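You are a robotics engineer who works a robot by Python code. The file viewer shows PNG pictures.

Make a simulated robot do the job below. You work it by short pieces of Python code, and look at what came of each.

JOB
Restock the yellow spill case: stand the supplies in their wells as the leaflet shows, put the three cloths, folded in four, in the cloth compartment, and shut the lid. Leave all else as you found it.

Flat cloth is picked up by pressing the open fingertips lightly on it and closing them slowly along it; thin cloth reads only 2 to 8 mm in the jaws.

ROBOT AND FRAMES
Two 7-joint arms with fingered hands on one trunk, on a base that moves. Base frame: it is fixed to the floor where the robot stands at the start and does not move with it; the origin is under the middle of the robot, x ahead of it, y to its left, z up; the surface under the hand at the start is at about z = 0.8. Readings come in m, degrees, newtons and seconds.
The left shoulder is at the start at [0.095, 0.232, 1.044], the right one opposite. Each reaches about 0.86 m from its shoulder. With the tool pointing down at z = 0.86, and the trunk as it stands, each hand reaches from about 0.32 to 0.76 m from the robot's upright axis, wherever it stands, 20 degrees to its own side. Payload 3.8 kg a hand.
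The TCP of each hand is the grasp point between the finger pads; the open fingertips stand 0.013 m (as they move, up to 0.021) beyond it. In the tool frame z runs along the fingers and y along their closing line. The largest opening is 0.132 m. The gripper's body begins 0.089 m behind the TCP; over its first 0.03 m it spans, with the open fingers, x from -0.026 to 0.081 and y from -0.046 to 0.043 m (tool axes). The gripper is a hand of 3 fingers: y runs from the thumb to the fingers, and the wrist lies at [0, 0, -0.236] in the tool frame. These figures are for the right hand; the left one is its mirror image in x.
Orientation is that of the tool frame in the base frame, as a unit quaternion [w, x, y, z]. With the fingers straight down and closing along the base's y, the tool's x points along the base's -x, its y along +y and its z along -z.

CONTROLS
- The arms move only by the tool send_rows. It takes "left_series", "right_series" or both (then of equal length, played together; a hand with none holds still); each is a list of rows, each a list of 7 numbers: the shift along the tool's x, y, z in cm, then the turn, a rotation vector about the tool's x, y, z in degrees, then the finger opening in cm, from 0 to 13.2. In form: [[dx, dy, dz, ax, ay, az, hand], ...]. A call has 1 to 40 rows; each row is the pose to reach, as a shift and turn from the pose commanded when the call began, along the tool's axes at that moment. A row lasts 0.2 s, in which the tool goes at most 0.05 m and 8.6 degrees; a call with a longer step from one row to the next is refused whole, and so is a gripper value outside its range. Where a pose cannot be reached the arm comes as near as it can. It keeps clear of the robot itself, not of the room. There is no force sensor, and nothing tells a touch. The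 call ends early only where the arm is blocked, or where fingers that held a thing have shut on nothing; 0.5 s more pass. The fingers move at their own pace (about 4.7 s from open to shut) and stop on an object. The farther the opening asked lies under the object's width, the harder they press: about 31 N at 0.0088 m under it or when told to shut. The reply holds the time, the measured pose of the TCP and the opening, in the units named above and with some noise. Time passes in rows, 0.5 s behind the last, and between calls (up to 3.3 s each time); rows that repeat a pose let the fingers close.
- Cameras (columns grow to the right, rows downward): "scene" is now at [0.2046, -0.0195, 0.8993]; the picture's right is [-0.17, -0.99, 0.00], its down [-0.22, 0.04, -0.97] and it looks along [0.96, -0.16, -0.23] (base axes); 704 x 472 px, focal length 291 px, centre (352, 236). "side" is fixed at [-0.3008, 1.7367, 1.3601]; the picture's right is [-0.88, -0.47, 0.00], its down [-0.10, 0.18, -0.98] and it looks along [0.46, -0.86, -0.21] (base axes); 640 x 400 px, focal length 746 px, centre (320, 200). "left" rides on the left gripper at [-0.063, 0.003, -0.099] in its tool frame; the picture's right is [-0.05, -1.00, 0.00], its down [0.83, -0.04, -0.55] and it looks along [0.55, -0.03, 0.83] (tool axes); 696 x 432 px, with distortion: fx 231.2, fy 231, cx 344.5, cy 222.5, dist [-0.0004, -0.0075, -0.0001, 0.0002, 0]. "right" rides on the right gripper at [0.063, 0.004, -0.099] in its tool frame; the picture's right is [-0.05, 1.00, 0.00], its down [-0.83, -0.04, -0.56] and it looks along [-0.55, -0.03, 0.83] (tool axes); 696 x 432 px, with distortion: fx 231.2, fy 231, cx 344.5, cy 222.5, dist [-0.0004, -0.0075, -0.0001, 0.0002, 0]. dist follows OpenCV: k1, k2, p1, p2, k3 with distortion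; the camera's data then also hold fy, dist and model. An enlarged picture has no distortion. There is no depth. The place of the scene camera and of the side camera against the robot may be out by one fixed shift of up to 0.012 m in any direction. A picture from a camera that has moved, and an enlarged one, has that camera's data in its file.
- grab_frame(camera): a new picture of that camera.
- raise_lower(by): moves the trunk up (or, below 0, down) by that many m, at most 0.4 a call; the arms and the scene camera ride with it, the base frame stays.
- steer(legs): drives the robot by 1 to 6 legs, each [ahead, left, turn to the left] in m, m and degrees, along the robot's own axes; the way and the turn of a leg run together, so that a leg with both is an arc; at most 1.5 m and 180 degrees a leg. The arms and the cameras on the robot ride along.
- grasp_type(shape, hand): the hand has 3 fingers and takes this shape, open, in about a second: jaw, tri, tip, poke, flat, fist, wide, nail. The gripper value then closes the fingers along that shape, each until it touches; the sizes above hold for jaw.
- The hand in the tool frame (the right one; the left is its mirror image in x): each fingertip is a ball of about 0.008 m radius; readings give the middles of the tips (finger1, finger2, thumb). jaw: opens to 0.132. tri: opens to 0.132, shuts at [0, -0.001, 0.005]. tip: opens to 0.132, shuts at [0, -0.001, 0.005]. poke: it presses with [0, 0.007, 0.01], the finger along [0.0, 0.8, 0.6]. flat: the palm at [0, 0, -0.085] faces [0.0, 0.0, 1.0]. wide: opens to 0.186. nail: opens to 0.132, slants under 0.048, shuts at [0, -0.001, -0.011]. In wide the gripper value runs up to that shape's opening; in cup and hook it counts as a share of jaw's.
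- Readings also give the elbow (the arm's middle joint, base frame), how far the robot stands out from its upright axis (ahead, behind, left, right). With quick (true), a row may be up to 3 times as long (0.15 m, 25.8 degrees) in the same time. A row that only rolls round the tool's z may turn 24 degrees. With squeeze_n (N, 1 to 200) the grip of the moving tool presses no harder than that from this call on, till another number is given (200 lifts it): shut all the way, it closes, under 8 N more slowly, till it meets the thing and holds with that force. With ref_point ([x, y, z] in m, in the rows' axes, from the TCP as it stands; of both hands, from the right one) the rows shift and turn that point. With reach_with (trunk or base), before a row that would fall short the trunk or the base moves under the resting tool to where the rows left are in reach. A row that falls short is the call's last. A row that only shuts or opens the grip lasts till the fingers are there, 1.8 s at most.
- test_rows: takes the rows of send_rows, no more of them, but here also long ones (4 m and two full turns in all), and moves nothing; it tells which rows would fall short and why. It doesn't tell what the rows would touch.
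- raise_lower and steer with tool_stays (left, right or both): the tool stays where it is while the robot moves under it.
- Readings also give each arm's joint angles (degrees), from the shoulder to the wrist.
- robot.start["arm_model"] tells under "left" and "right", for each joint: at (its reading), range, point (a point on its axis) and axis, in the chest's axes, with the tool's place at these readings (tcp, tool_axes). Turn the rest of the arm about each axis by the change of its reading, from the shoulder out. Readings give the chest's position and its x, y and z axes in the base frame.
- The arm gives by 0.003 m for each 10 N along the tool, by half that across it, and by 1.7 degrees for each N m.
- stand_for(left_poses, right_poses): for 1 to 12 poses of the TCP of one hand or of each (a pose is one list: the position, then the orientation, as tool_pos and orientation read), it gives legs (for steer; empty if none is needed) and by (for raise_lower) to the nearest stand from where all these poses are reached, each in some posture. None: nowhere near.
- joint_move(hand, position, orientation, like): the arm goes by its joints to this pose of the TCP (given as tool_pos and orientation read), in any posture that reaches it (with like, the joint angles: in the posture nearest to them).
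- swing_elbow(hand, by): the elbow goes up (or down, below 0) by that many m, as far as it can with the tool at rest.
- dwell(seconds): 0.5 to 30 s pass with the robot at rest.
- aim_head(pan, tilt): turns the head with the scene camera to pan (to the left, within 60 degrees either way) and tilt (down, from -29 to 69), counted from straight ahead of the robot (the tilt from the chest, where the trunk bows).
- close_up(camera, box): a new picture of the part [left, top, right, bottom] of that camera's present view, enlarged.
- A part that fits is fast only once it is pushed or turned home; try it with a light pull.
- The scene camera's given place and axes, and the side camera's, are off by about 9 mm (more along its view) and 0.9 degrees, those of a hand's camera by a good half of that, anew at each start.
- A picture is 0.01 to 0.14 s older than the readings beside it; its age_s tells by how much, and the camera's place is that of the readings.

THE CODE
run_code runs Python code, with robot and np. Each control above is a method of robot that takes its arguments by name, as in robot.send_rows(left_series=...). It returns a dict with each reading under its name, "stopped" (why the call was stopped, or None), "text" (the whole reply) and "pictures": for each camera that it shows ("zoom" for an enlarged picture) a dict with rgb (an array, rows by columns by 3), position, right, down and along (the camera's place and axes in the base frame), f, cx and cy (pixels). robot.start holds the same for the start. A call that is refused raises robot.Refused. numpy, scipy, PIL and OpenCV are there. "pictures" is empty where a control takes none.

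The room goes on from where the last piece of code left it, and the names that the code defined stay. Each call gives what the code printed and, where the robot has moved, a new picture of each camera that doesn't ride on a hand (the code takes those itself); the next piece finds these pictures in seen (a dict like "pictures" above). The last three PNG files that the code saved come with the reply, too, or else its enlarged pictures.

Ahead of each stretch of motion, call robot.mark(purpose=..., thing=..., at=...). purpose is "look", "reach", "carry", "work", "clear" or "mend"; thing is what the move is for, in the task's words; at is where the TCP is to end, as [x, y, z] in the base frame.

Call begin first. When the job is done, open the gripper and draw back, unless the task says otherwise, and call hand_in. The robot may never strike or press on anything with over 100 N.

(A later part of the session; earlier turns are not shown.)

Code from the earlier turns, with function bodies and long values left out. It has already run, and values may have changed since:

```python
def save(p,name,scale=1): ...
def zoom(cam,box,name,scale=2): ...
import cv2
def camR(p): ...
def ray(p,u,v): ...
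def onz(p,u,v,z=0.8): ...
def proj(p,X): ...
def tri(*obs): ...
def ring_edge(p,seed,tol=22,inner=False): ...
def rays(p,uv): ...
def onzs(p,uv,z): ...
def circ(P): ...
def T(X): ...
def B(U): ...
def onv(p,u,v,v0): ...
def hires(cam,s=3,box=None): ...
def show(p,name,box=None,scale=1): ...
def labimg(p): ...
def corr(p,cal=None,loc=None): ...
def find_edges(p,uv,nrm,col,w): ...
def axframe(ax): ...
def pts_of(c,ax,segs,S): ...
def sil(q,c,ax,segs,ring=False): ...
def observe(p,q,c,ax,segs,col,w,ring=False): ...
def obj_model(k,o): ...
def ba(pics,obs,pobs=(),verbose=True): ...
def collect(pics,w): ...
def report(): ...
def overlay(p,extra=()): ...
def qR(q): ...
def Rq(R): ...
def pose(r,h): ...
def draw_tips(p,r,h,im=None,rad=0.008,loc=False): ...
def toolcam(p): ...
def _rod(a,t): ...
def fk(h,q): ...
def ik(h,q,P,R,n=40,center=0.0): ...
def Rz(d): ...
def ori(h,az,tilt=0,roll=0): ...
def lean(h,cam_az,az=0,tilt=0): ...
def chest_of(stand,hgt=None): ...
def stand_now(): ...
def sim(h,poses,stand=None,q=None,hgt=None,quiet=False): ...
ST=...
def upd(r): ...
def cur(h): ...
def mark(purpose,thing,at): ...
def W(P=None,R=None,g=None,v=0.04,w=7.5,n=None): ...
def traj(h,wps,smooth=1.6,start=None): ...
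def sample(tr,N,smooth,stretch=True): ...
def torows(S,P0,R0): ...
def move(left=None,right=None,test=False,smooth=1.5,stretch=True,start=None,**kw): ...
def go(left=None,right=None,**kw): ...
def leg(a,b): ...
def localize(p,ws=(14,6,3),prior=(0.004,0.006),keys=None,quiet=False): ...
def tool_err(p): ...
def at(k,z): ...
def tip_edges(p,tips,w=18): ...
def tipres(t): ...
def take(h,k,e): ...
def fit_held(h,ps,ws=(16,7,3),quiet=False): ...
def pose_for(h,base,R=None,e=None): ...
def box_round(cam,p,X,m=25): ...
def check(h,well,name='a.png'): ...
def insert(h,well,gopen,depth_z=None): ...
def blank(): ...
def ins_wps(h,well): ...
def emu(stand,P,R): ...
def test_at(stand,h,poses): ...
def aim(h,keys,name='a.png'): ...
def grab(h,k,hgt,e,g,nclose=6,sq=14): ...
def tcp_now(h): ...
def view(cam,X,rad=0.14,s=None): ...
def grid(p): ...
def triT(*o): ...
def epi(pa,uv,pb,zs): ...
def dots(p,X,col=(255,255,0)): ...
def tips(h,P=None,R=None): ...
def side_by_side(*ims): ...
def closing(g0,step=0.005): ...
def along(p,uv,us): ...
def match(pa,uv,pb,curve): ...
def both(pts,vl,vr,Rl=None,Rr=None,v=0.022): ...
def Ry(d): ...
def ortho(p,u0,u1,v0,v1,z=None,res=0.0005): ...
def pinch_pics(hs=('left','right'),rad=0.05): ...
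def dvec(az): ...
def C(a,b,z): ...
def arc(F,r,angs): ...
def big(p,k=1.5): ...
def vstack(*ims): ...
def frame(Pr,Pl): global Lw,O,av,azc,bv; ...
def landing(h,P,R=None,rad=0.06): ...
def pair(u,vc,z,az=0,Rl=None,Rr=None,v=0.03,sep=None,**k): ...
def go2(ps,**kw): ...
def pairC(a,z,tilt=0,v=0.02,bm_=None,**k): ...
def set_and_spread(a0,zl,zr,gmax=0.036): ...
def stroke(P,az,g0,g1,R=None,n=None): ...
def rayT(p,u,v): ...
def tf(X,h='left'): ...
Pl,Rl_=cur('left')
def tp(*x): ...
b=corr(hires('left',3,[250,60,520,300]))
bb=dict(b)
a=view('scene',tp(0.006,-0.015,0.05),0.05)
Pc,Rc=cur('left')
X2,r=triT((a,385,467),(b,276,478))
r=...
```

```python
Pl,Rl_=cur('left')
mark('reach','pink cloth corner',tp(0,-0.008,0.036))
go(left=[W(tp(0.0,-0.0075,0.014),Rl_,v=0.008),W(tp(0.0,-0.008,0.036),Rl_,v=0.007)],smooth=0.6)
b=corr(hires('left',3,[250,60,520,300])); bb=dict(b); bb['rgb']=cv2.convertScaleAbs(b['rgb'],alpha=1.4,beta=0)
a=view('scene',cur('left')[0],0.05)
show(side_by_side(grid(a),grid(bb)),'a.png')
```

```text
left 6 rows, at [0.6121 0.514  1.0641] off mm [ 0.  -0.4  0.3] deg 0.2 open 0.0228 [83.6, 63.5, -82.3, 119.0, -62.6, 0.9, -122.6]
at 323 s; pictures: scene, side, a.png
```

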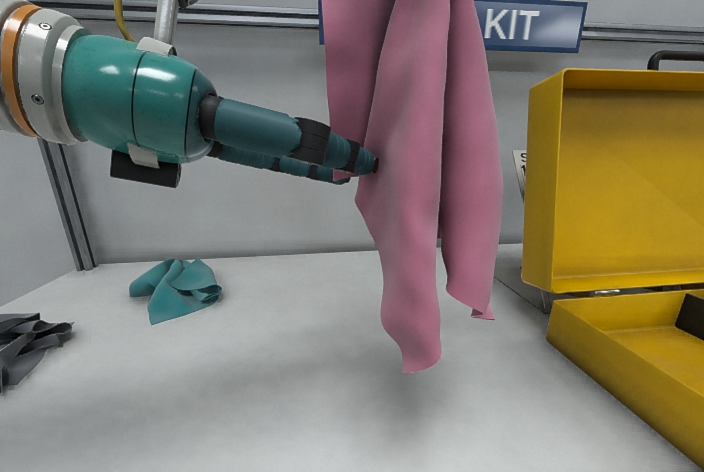

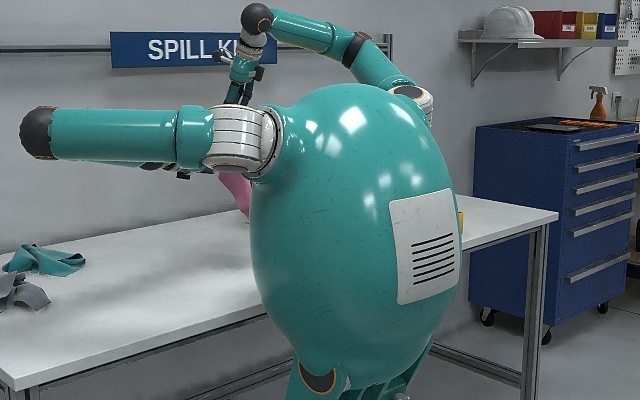

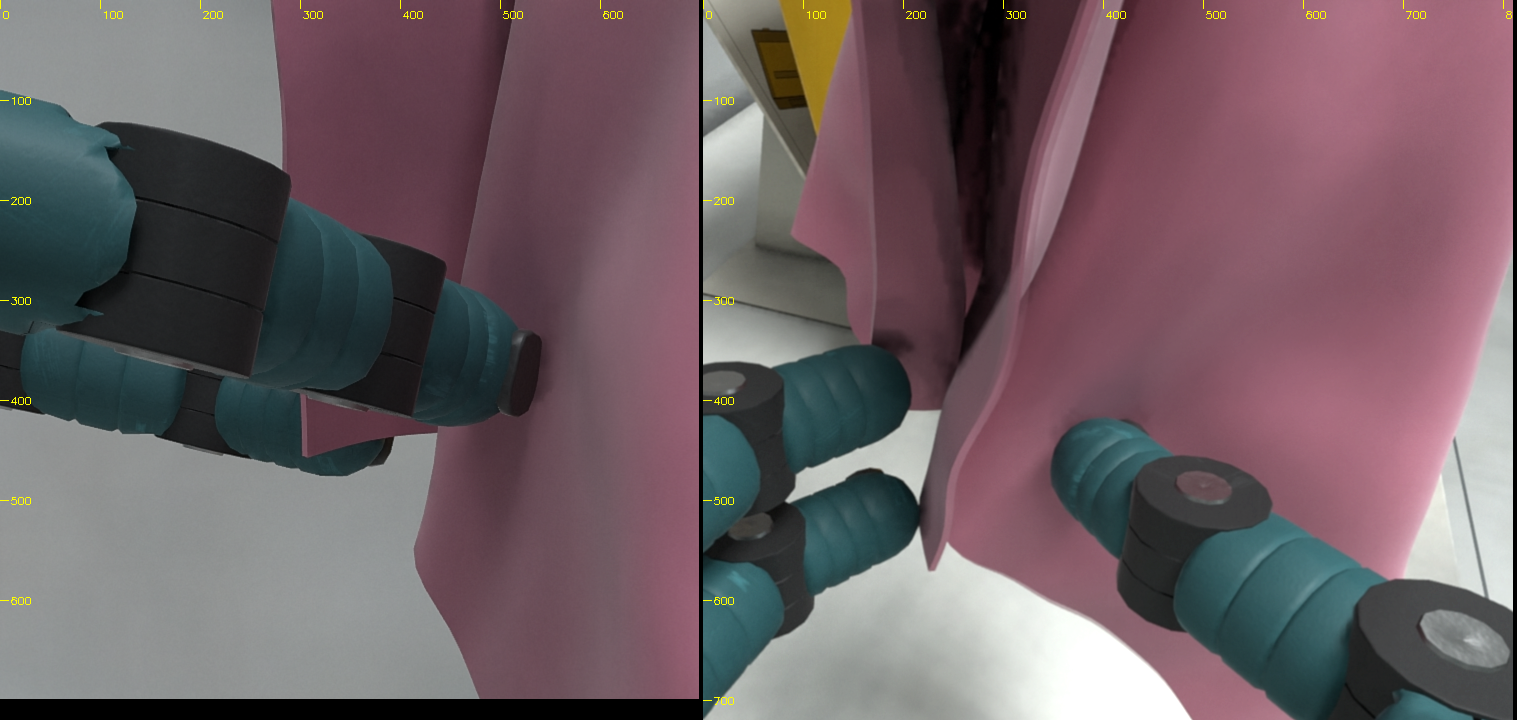

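```python
X2,r=triT((a,305,457),(b,228,570)); print(tf(X2).round(4),r)
go(left=[W(g=0.0,n=1),W(g=0.0,n=2)],squeeze_n=25)
b=corr(hires('left',3,[250,60,520,300])); bb=dict(b); bb['rgb']=cv2.convertScaleAbs(b['rgb'],alpha=1.4,beta=0)
a=view('scene',cur('left')[0],0.05)
show(side_by_side(grid(a),grid(bb)),'a.png'); print(ST['left_fingertips'])
```

```text
[ 0.0173  0.0075 -0.0015] [0.0016, 0.0016]
left 5 rows, at [0.6119 0.5144 1.0637] off mm [-0.2  0.4 -0.4] deg 0.2 open 0.0 [83.5, 63.5, -82.3, 119.0, -62.6, 0.8, -122.6]
[[-0.012, 0.0021, 0.0055], [0.0124, -0.001, 0.0035], [0.0004, -0.0044, 0.0041]]
at 326 s; pictures: scene, side, a.png
```

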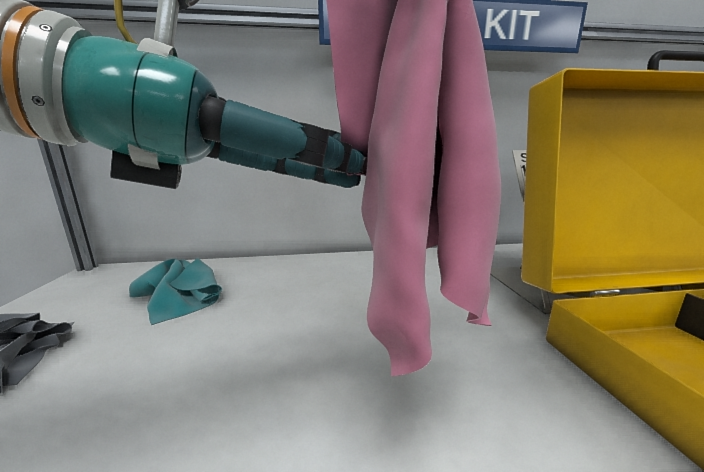

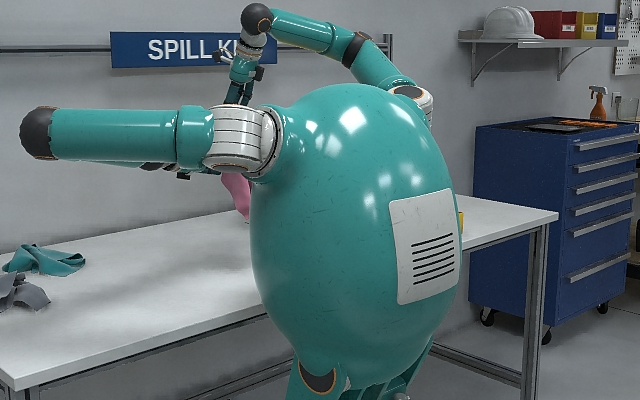

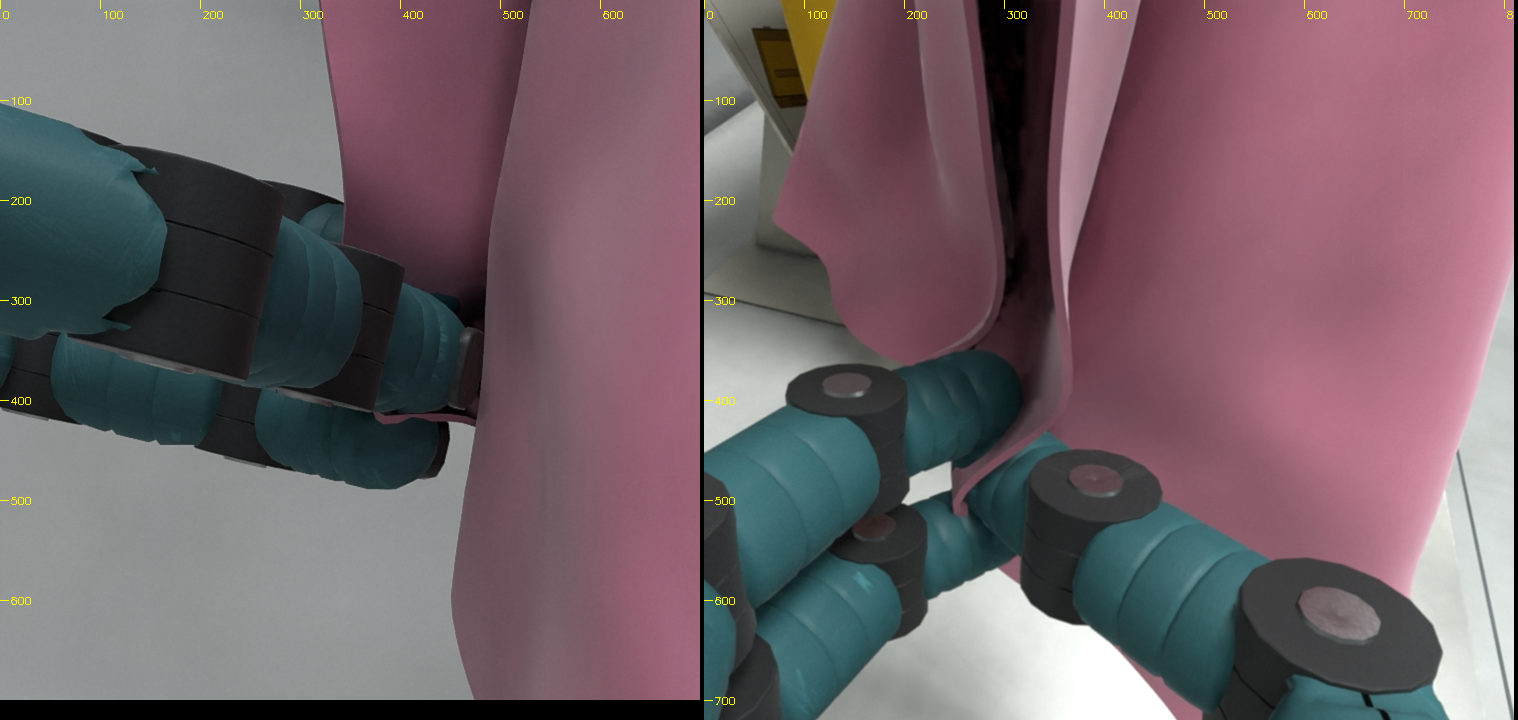

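```python
Ph=np.array([0.62,0.585,1.215])
mark('mend','pink cloth',Ph)
wl=[W([0.62,0.56,1.10],lean('left',284,286,60),v=0.015),W([0.62,0.578,1.15],lean('left',280,288,42),v=0.015)]
wr=[W([0.60,0.465,1.17],lean('right',35,10,27),v=0.015),W([0.60,0.46,1.13],lean('right',45,35,30),v=0.015)]
go(left=wl,right=wr)
b=corr(hires('left',2,[220,40,520,300]))
show(b,'a.png')
```

```text
left 9 rows, at [0.6197 0.578  1.1506] off mm [-0.3  0.   0.6] deg 0.3 open 0.0 [119.5, 68.7, -92.7, 110.7, -55.2, 42.4, -111.8]
right 9 rows, at [0.6003 0.4605 1.1289] off mm [ 0.3  0.5 -1.1] deg 0.4 open 0.0068 [95.1, 67.2, -55.5, 123.9, 89.3, -79.4, 126.4]
at 329 s; pictures: scene, side, a.png
```

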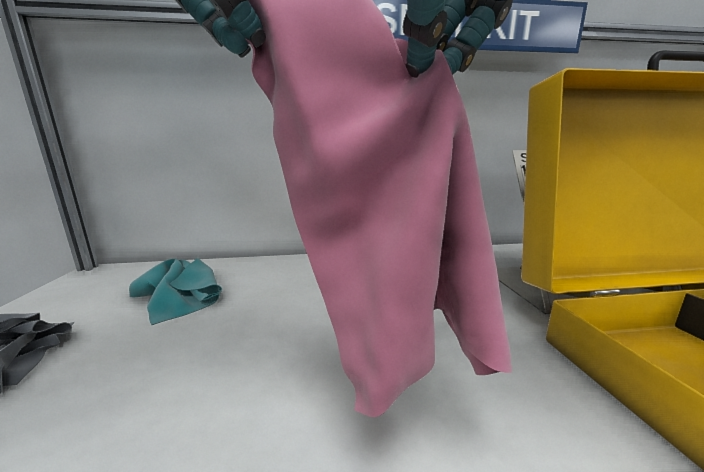

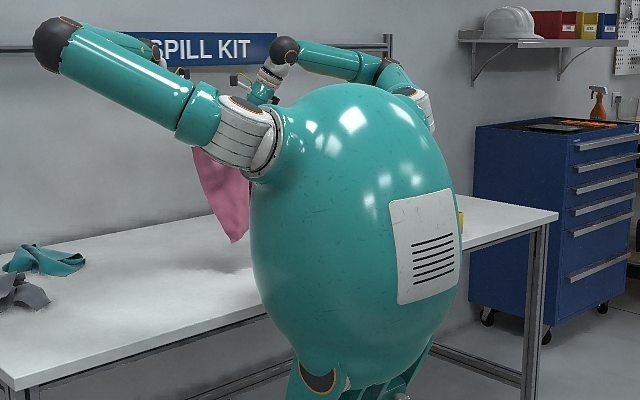

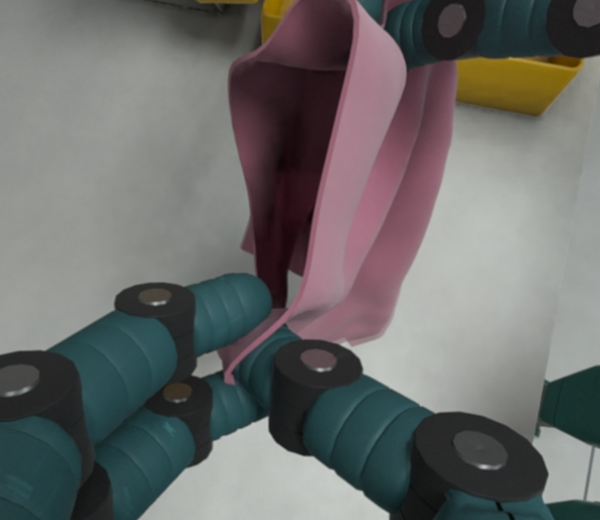

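```python
go(right=[W(g=0.032,n=2)],squeeze_n=25)
wl=[W([0.62,0.585,1.19],lean('left',275,290,30),v=0.015),W([0.62,0.585,1.22],lean('left',270,290,15),v=0.012)]
wr=[W([0.59,0.44,1.145],lean('right',50,45,36),g=0.032,v=0.015),W([0.57,0.385,1.09],lean('right',66,66,58),g=0.031,v=0.02)]
go(left=wl,right=wr)
a=view('scene',[0.62,0.585,1.0],0.17); b=view('right',[0.62,0.585,1.0],0.17,2.2); c=view('side',[0.62,0.585,1.0],0.17)
show(side_by_side(grid(a),grid(b)),'a.png'); show(grid(c),'b.png')
```

```text
right 4 rows, at [0.6002 0.4604 1.1292] off mm [-0.1 -0.   0.3] deg 0.1 open 0.0326 [95.2, 67.2, -55.5, 123.9, 89.3, -79.4, 126.4]
left 8 rows, at [0.6199 0.5853 1.2194] off mm [-0.1  0.3 -0.6] deg 0.3 open 0.0 [132.7, 52.0, -93.1, 85.9, -49.7, 79.3, -121.1]
right 8 rows, at [0.5702 0.3852 1.0903] off mm [0.2 0.2 0.3] deg 0.3 open 0.032 [50.3, 97.8, -39.8, 128.7, 129.3, -32.0, 53.1]
at 335 s; pictures: scene, side, a.png, b.png
```

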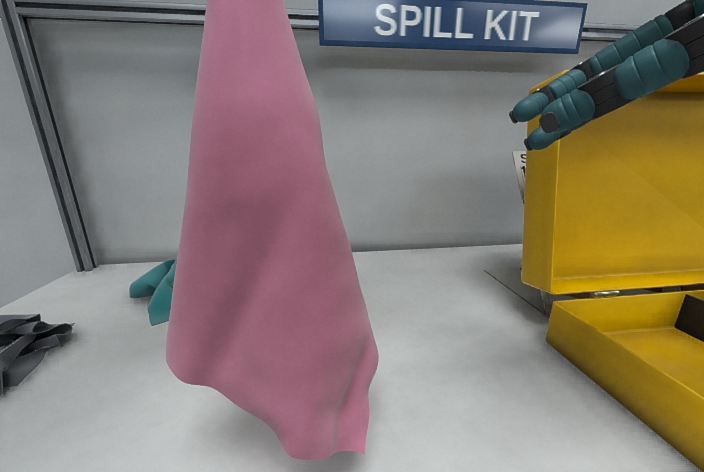

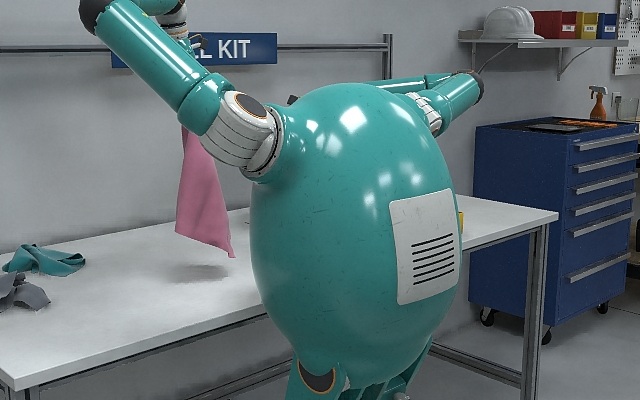

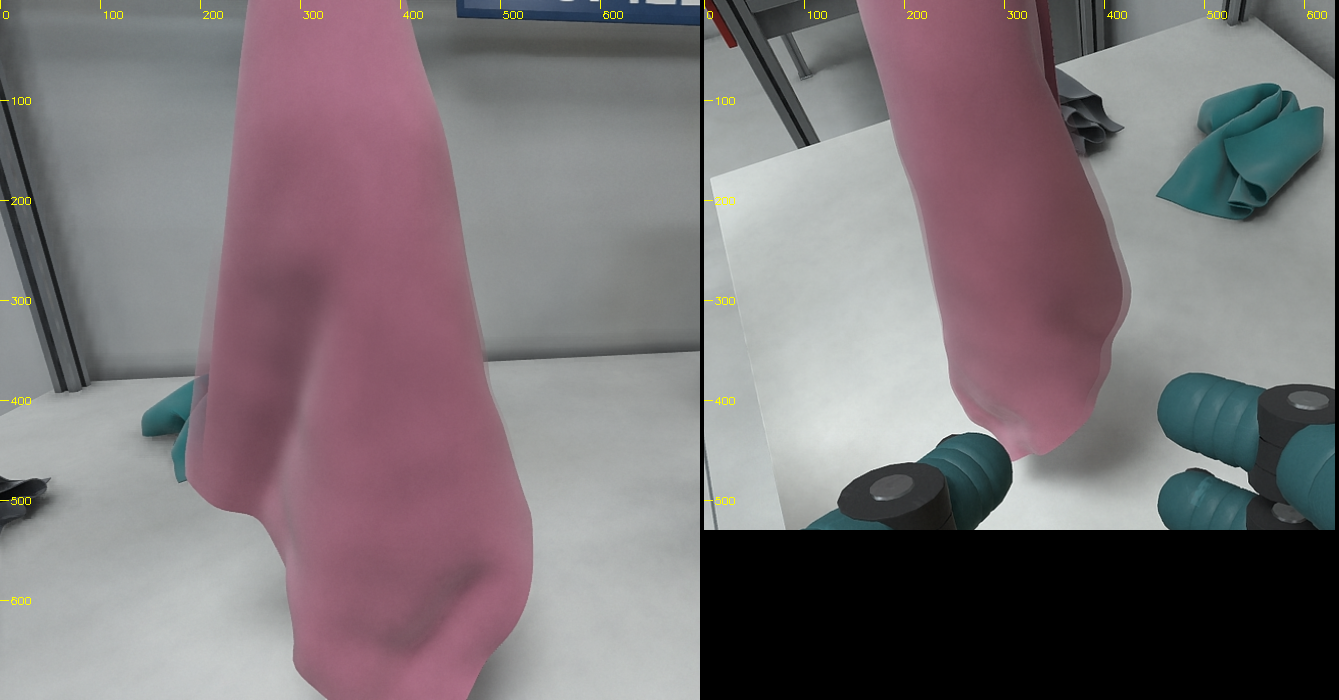

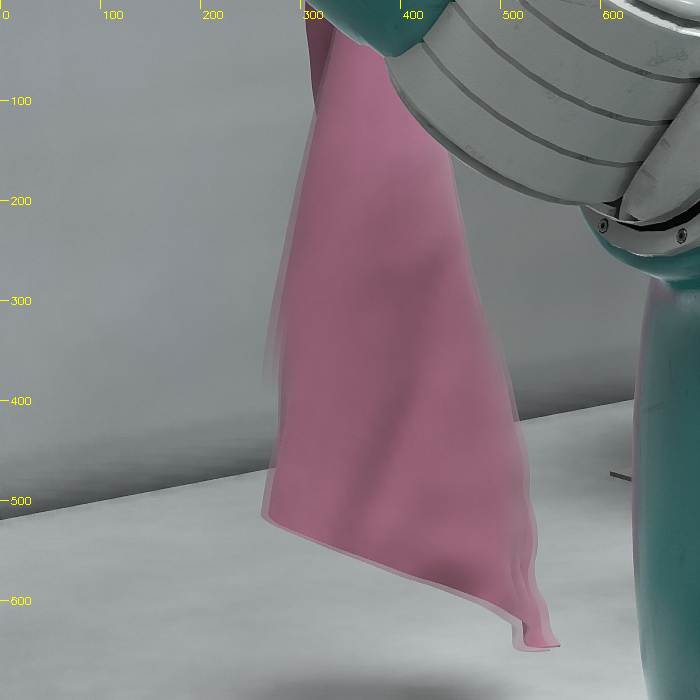

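```python
mark('mend','pink cloth',[0.62,0.585,1.225])
wl=[W([0.62,0.585,1.225],lean('left',345,300,15),w=8),W([0.62,0.585,1.225],lean('left',60,310,15),w=8)]
go(left=wl)
def look3(X,rad=0.15):
    a=view('scene',X,rad); b=view('right',X,rad,2.2); c=view('side',X,rad); return a,b,c
a,b,c=look3([0.62,0.585,0.98],0.16)
show(side_by_side(grid(a),grid(b)),'a.png'); show(grid(c),'b.png')
```

```text
left 21 rows, at [0.62   0.5845 1.2246] off mm [-0.  -0.5 -0.4] deg 0.2 open 0.0 [150.5, 47.7, -118.4, 87.9, -35.3, 67.5, 19.6]
at 341 s; pictures: scene, side, a.png, b.png
```

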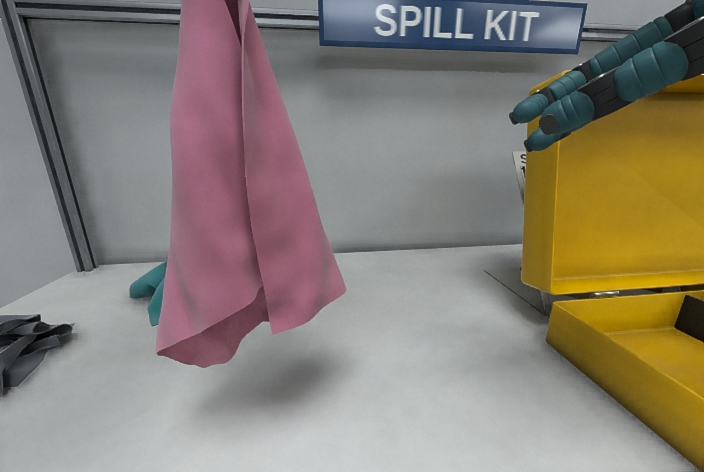

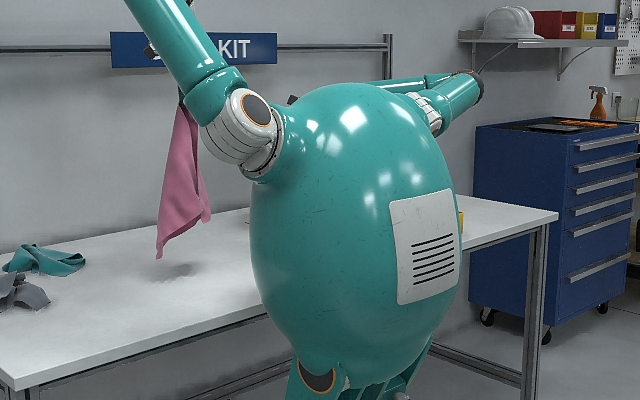

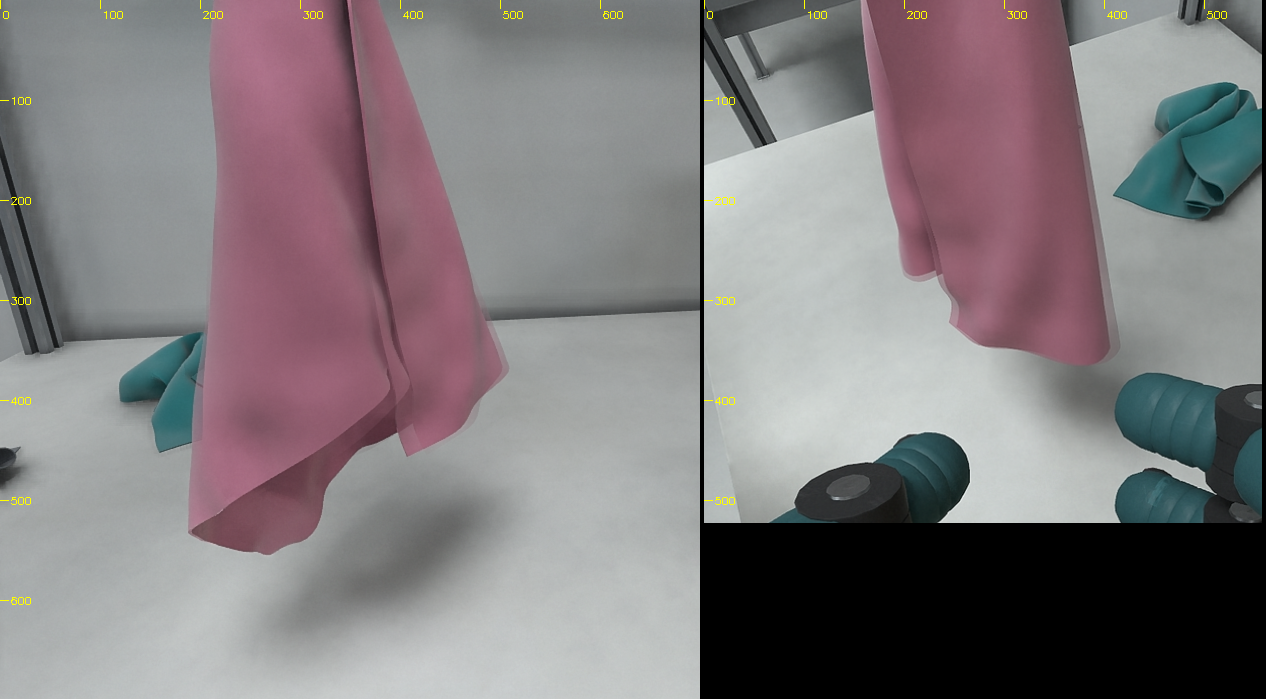

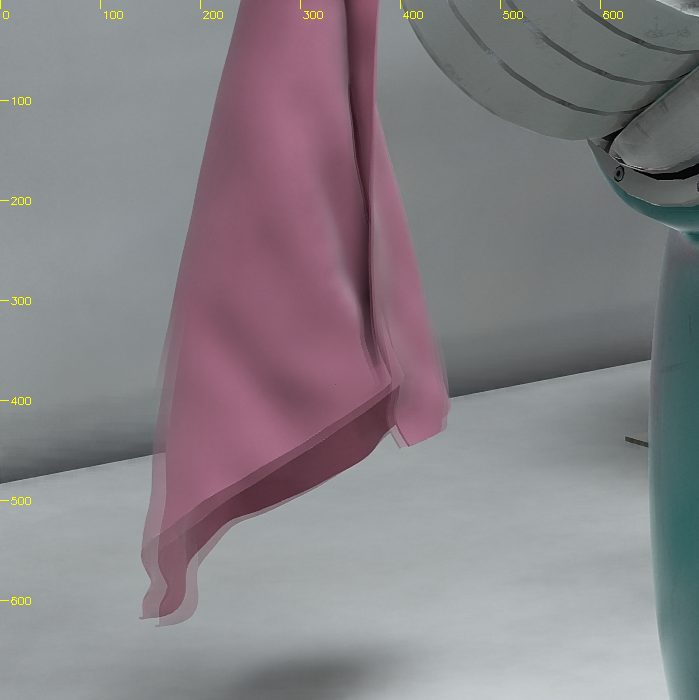

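```python
X=[0.585,0.56,0.95]
a=view('scene',X,0.07); b=view('right',X,0.07,4); c=view('side',X,0.07)
show(side_by_side(grid(a),grid(b)),'a.png'); show(grid(big(c,2)) if False else grid(c),'b.png')
```

```text
at 345 s; pictures: a.png, b.png
```

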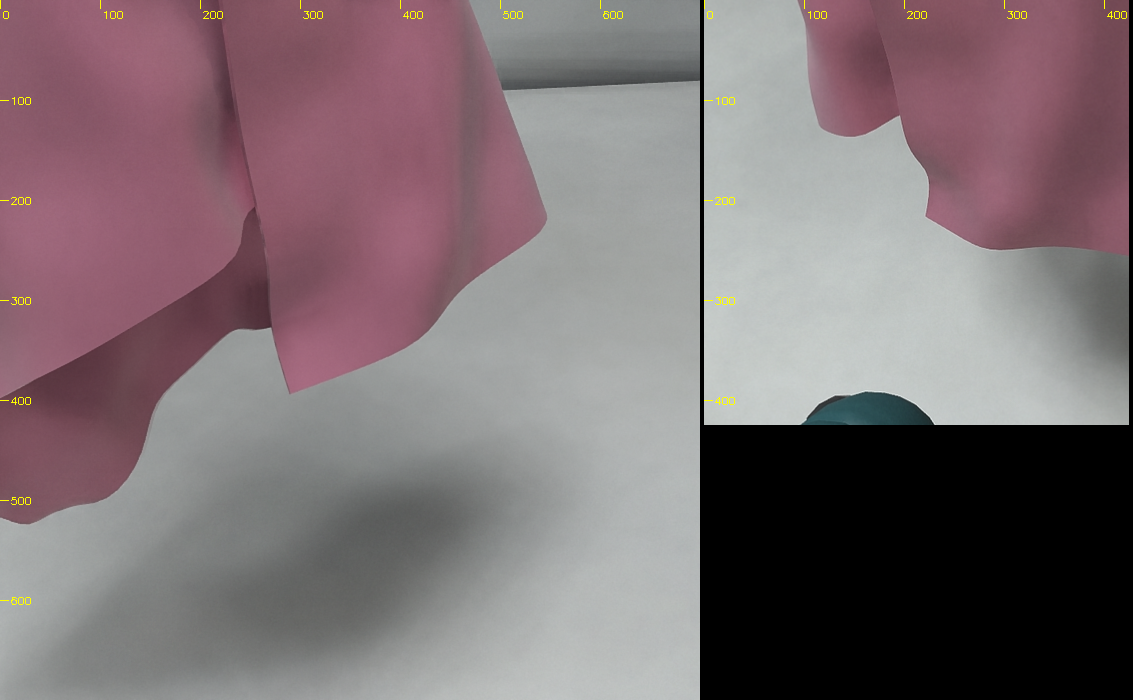

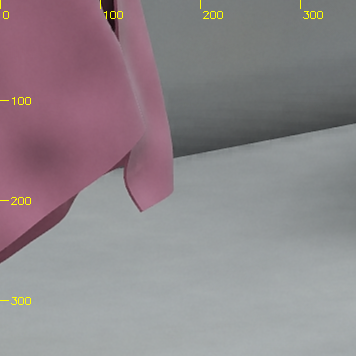

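```python
X3,r=triT((a,290,393),(b,222,216),(c,141,212)); print(X3.round(4),np.round(r,4))
hemb=[(222,216),(255,234),(285,248),(350,246),(424,254)]
for uv in [(350,370),(415,342),(460,293),(545,222)]:
    X,r=match(a,uv,b,hemb); print('hem',X.round(4),np.round(r,4))
for uv in [(272,330),(265,250),(245,150),(222,20)]:
    X,r=match(a,uv,b,[(222,216),(225,180),(205,145),(190,90),(168,0)]); print('edge',X.round(4),np.round(r,4))
for uv in [(240,255),(130,325),(20,388)]:
    X,r=match(a,uv,c,[(142,135),(128,158),(80,190),(0,250)]); print('c1 hem',X.round(4),np.round(r,4))
print(cur('left')[0])
```

```text
[0.5907 0.5726 0.9366] [0.0011 0.0027 0.0017]
hem [0.5902 0.5609 0.942 ] [0.0001 0.0001]
hem [0.5982 0.5476 0.9421] [0. 0.]
hem [0.5954 0.5376 0.9547] [0. 0.]
hem [0.6316 0.5159 0.9513] [0. 0.]
edge [0.5936 0.5763 0.9508] [0.0001 0.0001]
edge [0.5916 0.5755 0.9699] [0.0002 0.0002]
edge [0.5924 0.5775 0.9912] [0.0001 0.0001]
edge [0.5934 0.5781 1.0154] [0.0023 0.0023]
c1 hem [0.5833 0.5785 0.9721] [0.0015 0.0015]
c1 hem [0.5651 0.5946 0.9713] [0. 0.]
c1 hem [0.5716 0.6169 0.9566] [0. 0.]
[0.62   0.5845 1.2246]
at 345 s; pictures: none, as the robot has not moved
```

```python
Ph=np.array([0.62,0.585,1.245])
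mark('mend','pink cloth',Ph)
wl=[W([0.62,0.585,1.235],lean('left',80,290,35),w=6),W(Ph,lean('left',98,280,58),w=6)]
sim('left',[(np.array(w['P']),w['R']) if isinstance(w,dict) else (np.array(w[0]),w[1]) for w in wl])
go(left=wl)
upd(robot.dwell(seconds=1.0))
a,b,c=look3([0.62,0.585,1.0],0.16)
show(side_by_side(grid(a),grid(b)),'a.png'); show(grid(c),'b.png')
```

```text
[0.62  0.585 1.235] err 0.000/0.000 [128.  65. -89.  99. -49.  61.  48.] elbow [0.4  0.95 1.39]
[0.62  0.585 1.245] err 0.000/0.000 [108.  74. -75. 104. -38.  46.  54.] elbow [0.4  1.01 1.32]
left 12 rows, at [0.6198 0.585  1.246 ] off mm [-0.2  0.   1. ] deg 0.3 open 0.0 [133.7, 73.0, -109.6, 104.3, -11.2, 38.9, 31.6]
at 350 s; pictures: scene, side, a.png, b.png
```

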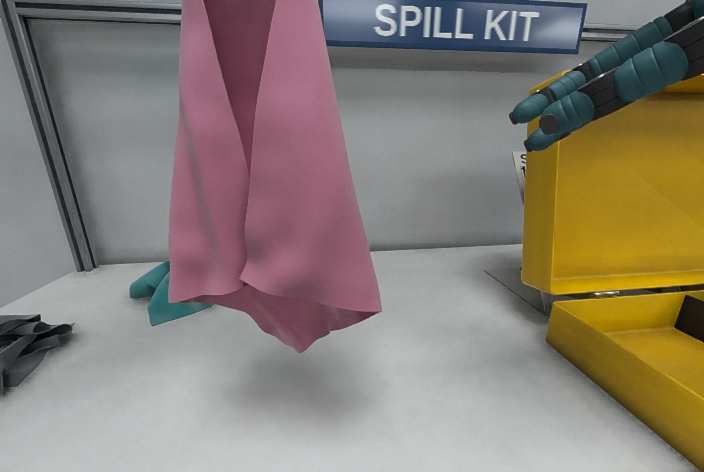

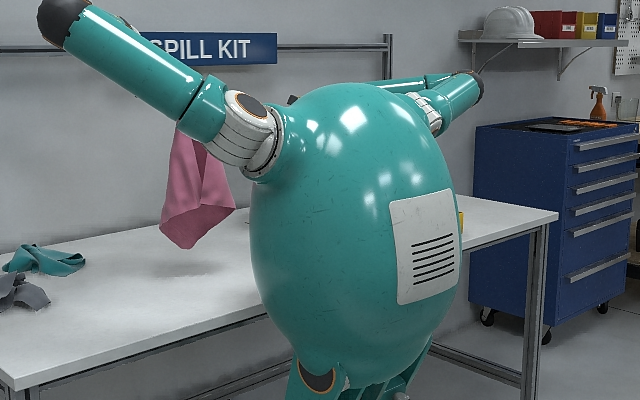

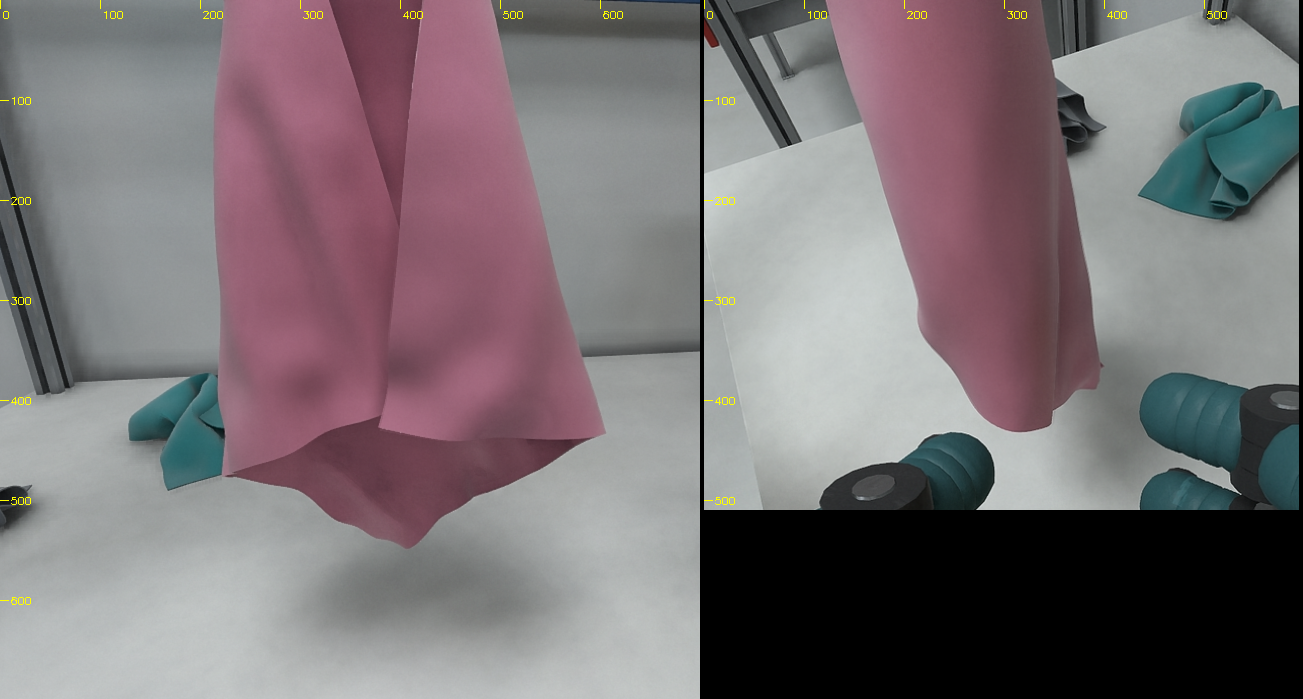

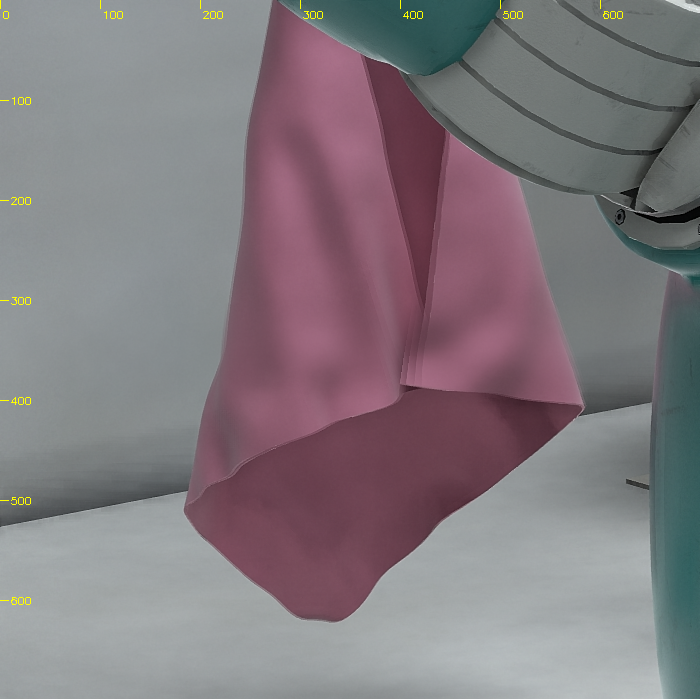

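```python
X=[0.575,0.56,0.98]
a=view('scene',X,0.06); c=view('side',X,0.06); b=view('right',X,0.06,4)
show(side_by_side(grid(a),grid(c)),'a.png'); show(grid(b),'b.png')
```

```text
at 353 s; pictures: a.png, b.png
```

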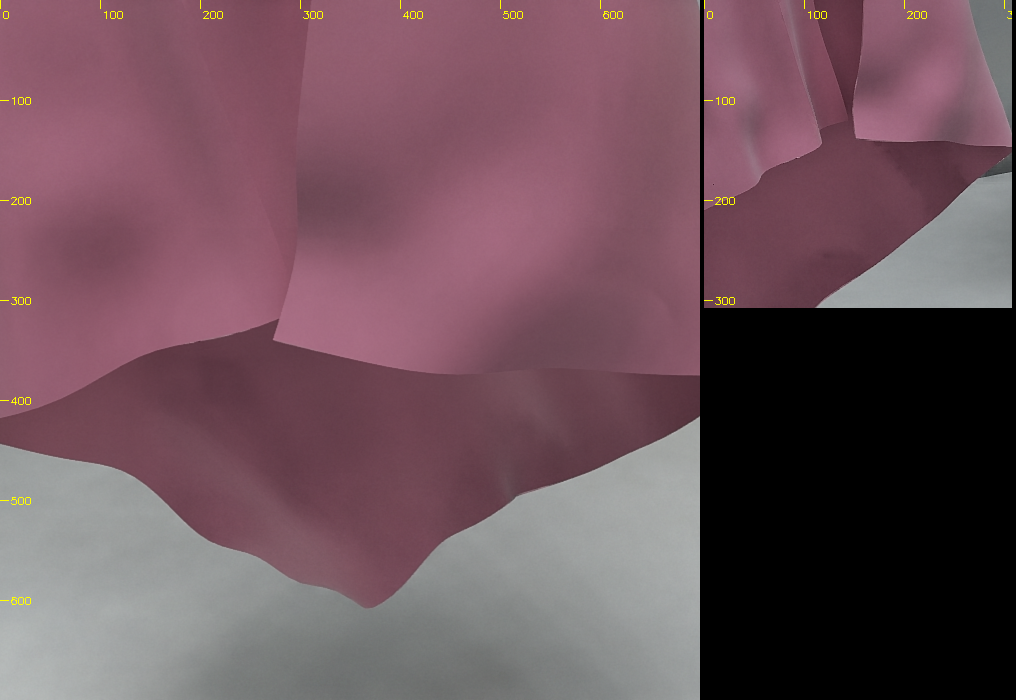

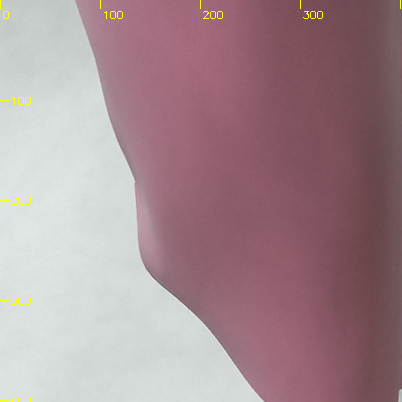

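```python
X3,r=triT((a,273,340),(c,152,138)); print(X3.round(4),np.round(r,4))
for uv in [(350,360),(440,374),(560,368),(690,375)]:
    X,r=match(a,uv,c,[(152,138),(200,141),(250,141),(306,147)]); print('hem',X.round(4),np.round(r,4))
for uv in [(296,250),(297,150),(307,20)]:
    X,r=match(a,uv,c,[(152,138),(149,110),(157,60),(160,0)]); print('edge',X.round(4),np.round(r,4))
for uv in [(270,322),(200,342),(130,362),(20,413)]:
    X,r=match(a,uv,c,[(143,120),(115,130),(117,145),(70,165),(50,188),(0,210)]); print('c1',X.round(4),np.round(r,4))
print(T(c['position']))
```

```text
[0.5617 0.5702 0.9898] [0.0003 0.0003]
hem [0.5552 0.5579 0.9883] [0.0001 0.0001]
hem [0.5525 0.5443 0.9863] [0. 0.]
hem [0.5594 0.5253 0.9822] [0.0002 0.0002]
hem [0.5633 0.5029 0.9766] [0.0001 0.0001]
edge [0.5679 0.5663 1.0019] [0. 0.]
edge [0.5653 0.5644 1.0192] [0.0002 0.0002]
edge [0.5666 0.5614 1.039 ] [0.0003 0.0003]
c1 [0.6086 0.5789 0.9703] [0.0001 0.0001]
c1 [0.594  0.5891 0.9743] [0.0001 0.0001]
c1 [0.5823 0.5982 0.977 ] [0. 0.]
c1 [0.5699 0.6124 0.9758] [0.0002 0.0002]
[-0.8145  1.5738  1.3601]
at 353 s; pictures: none, as the robot has not moved
```

```python
Ph=np.array([0.66,0.59,1.245]); rot=125
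c3e=Ph+Rz(rot)@(X3-cur('left')[0]); print(c3e)
Rr=lean('right',53,53,75); Ppre=c3e+[0,0,0.012]-0.085*Rr[:,2]-0.006*dvec(143)
mark('reach','pink cloth corner',c3e)
wl=[W([0.64,0.59,1.245],lean('left',98+rot/2,280+rot/2,58),w=7),W(Ph,lean('left',98+rot,280+rot,58),w=7),W(n=2)]
wr=[W([0.58,0.40,1.07],lean('right',62,62,63),g=0.028,n=13),W(Ppre,Rr,g=0.028,n=8)]
sim('left',[(np.array([0.64,0.59,1.245]),lean('left',98+rot/2,280+rot/2,58)),(Ph,lean('left',98+rot,280+rot,58))]); sim('right',[(Ppre,Rr),(c3e,Rr)])
move(left=wl,right=wr,test=True)
```

```text
[0.7056 0.5509 0.989 ]
[0.64  0.59  1.245] err 0.000/0.000 [ 115.   61.  -68.  126. -115.   78.  168.] elbow [0.44 0.95 1.35]
[0.66  0.59  1.245] err 0.091/0.095 [ 135.   -4. -105.   21.  -94.  113.  170.] elbow [0.42 0.59 1.33]
[0.661  0.4817 1.023 ] err 0.000/0.000 [ 43.  64. -43. 122.  51. -20. 110.] elbow [0.35 0.06 1.07]
[0.7056 0.5509 0.989 ] err 0.000/0.000 [ 46.  45. -43. 109.  47. -26. 102.] elbow [0.39 0.13 1.01]
23 rows: left hand would fall short: row 14, 15, 16, 17, 18, 19, 20, 21, 22, 23 (row 14: joint 6, 7 at its end (1 is at the shoulder); short by 0.001 m and 4.0 degrees; another posture of the arm reaches the last pose; with reach_with the robot looks for a place from which the rows are in reach)
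at 353 s; pictures: scene, side
```

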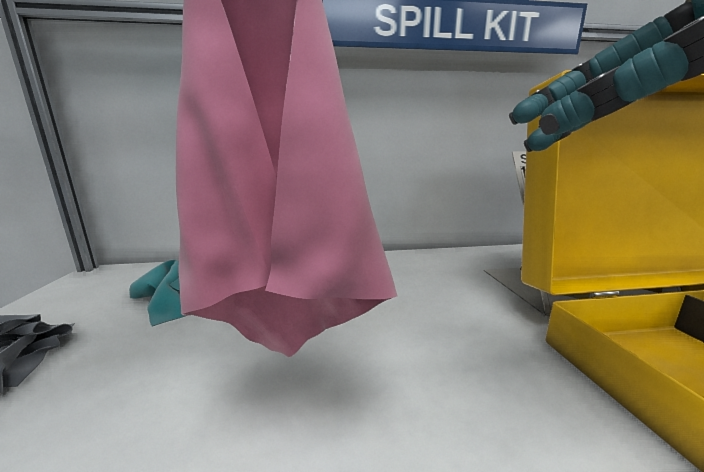

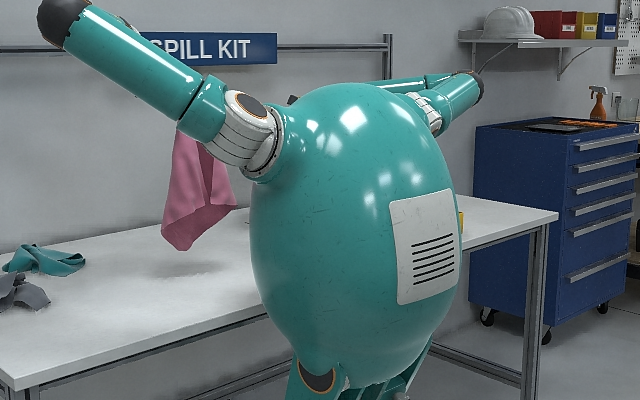

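```python
Ph=np.array([0.66,0.60,1.235])
print('via vertical'); sim('left',[(Ph,lean('left',*x)) for x in [(60,290,25),(0,310,15),(300,340,15),(260,10,25),(223,45,40),(223,45,50)]])
print('less turn'); 
for P_ in ([0.70,0.62,1.22],[0.72,0.55,1.2]):
  sim('left',[(np.array(P_),lean('left',*x)) for x in [(120,300,45),(150,330,40),(175,355,35),(190,10,30)]])
for az in (10,20,30):
  print(az); sim('right',[(np.array([0.66,0.45,1.03]),lean('right',45,45,68)),(np.array([0.72,0.56,0.98]),lean('right',az,az,72))])
```

```text
via vertical
[0.66  0.6   1.235] err 0.000/0.000 [125.  56. -85.  82. -52.  77.  24.] elbow [0.43 0.91 1.38]
[0.66  0.6   1.235] err 0.000/0.000 [126.  49. -82.  78. -61.  88. -32.] elbow [0.45 0.88 1.38]
[0.66  0.6   1.235] err 0.000/0.000 [129.  48. -84.  80. -66.  89. -89.] elbow [0.44 0.86 1.39]
[0.66  0.6   1.235] err 0.000/0.000 [ 132.   46.  -87.   88.  -77.   89. -121.] elbow [0.44 0.85 1.41]
[0.66  0.6   1.235] err 0.000/0.000 [ 140.   31.  -98.   81.  -80.  100. -159.] elbow [0.43 0.76 1.43]
[0.66  0.6   1.235] err 0.000/0.000 [ 143.   28. -103.   85.  -84.  100. -155.] elbow [0.42 0.74 1.43]
less turn
[0.7  0.62 1.22] err 0.000/0.000 [ 128.   68. -101.   95.  -46.   45.   72.] elbow [0.4  0.97 1.38]
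[0.7  0.62 1.22] err 0.000/0.000 [130.  64. -95. 103. -79.  55. 129.] elbow [0.4  0.95 1.39]
[0.7  0.62 1.22] err 0.000/0.000 [130.  54. -90.  97. -86.  75. 157.] elbow [0.43 0.9  1.4 ]
[0.7  0.62 1.22] err 0.000/0.000 [132.  47. -93.  88. -81.  82. 167.] elbow [0.44 0.86 1.41]
[0.72 0.55 1.2 ] err 0.000/0.000 [ 129.   56. -105.   89.  -44.   38.   75.] elbow [0.43 0.91 1.39]
[0.72 0.55 1.2 ] err 0.000/0.000 [ 135.   50. -103.   95.  -77.   48.  134.] elbow [0.43 0.87 1.41]
[0.72 0.55 1.2 ] err 0.000/0.000 [132.  41. -95.  87. -85.  70. 159.] elbow [0.45 0.83 1.4 ]
[0.72 0.55 1.2 ] err 0.000/0.000 [133.  34. -96.  76. -79.  80. 167.] elbow [0.45 0.79 1.4 ]
10
[0.66 0.45 1.03] err 0.000/0.000 [ 43.  67. -39. 128.  44. -33. 123.] elbow [0.34 0.04 1.09]
[0.72 0.56 0.98] err 0.000/0.000 [ 32.   3. -32. 111. -23. -67. 124.] elbow [0.33 0.33 0.89]
20
[0.66 0.45 1.03] err 0.000/0.000 [ 43.  67. -39. 128.  44. -33. 123.] elbow [0.34 0.04 1.09]
[0.72 0.56 0.98] err 0.000/0.000 [ 34.  12. -32. 114.  -8. -62. 121.] elbow [0.35 0.28 0.9 ]
30
[0.66 0.45 1.03] err 0.000/0.000 [ 43.  67. -39. 128.  44. -33. 123.] elbow [0.34 0.04 1.09]
[0.72 0.56 0.98] err 0.000/0.000 [ 36.  20. -32. 114.   7. -55. 117.] elbow [0.36 0.24 0.92]
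at 353 s; pictures: none, as the robot has not moved
```

```python
Ph=np.array([0.70,0.62,1.245])
for az,tl,laz in [(185,40,7),(185,35,0),(180,42,350),(190,30,0)]:
    wl=[W([0.66,0.60,1.245],lean('left',140,320,48),w=7),W(Ph,lean('left',az,laz,tl),w=7)]
    print(az,tl,laz); sim('left',[(np.array([0.66,0.60,1.245]),lean('left',140,320,48)),(Ph,lean('left',az,laz,tl))]); move(left=wl,test=True)
Rr=lean('right',25,25,75)
move(right=[W([0.60,0.45,1.05],lean('right',45,45,68)),W([0.64,0.53,1.015],Rr),W([0.73,0.57,0.99],Rr)],test=True)
```

```text
185 40 7
[0.66  0.6   1.245] err 0.000/0.000 [ 138.   69. -102.  112.  -77.   42.  125.] elbow [0.37 0.97 1.41]
[0.7   0.62  1.245] err 0.000/0.000 [131.  50. -87.  96. -93.  83. 169.] elbow [0.43 0.88 1.4 ]
15 rows: every row is in reach
185 35 0
[0.66  0.6   1.245] err 0.000/0.000 [ 138.   69. -102.  112.  -77.   42.  125.] elbow [0.37 0.97 1.41]
[0.7   0.62  1.245] err 0.000/0.000 [133.  52. -91.  93. -84.  78. 164.] elbow [0.42 0.88 1.41]
15 rows: every row is in reach
180 42 350
[0.66  0.6   1.245] err 0.000/0.000 [ 138.   69. -102.  112.  -77.   42.  125.] elbow [0.37 0.97 1.41]
[0.7   0.62  1.245] err 0.000/0.000 [128.  58. -85. 102. -92.  73. 166.] elbow [0.42 0.92 1.39]
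14 rows: every row is in reach
190 30 0
[0.66  0.6   1.245] err 0.000/0.000 [ 138.   69. -102.  112.  -77.   42.  125.] elbow [0.37 0.97 1.41]
[0.7   0.62  1.245] err 0.000/0.000 [134.  50. -92.  87. -78.  80. 164.] elbow [0.43 0.87 1.41]
15 rows: every row is in reach
10 rows: every row is in reach
at 353 s; pictures: scene, side
```

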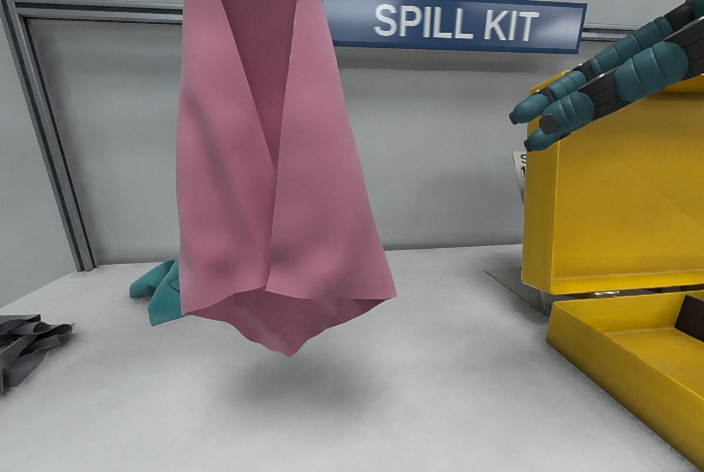

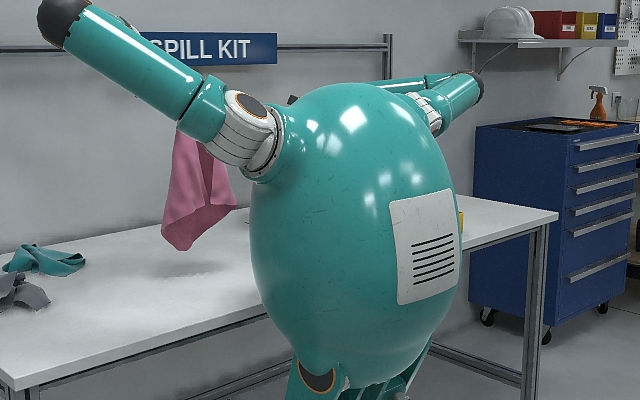

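```python
mark('reach','pink cloth corner',[0.715,0.565,0.98])
wl=[W([0.66,0.60,1.245],lean('left',140,320,48),w=5.5),W(Ph,lean('left',185,7,40),w=5.5)]
wr=[W([0.585,0.44,1.06],lean('right',48,48,66),g=0.028),W([0.615,0.495,1.02],lean('right',30,30,75),g=0.028)]
go(left=wl,right=wr)
X=[0.71,0.565,0.98]
a=view('scene',X,0.09); b=view('right',X,0.08,3.5)
show(side_by_side(grid(a),grid(b)),'a.png')
```

```text
left 18 rows, at [0.6994 0.62   1.2454] off mm [-0.6 -0.   0.4] deg 0.4 open 0.0 [162.5, 39.3, -133.3, 95.5, -62.1, 51.1, 161.2]
right 18 rows, at [0.6149 0.4954 1.0205] off mm [-0.1  0.4  0.5] deg 0.2 open 0.0275 [32.1, 44.3, -39.0, 141.2, 2.7, -61.1, 139.2]
at 357 s; pictures: scene, side, a.png
```

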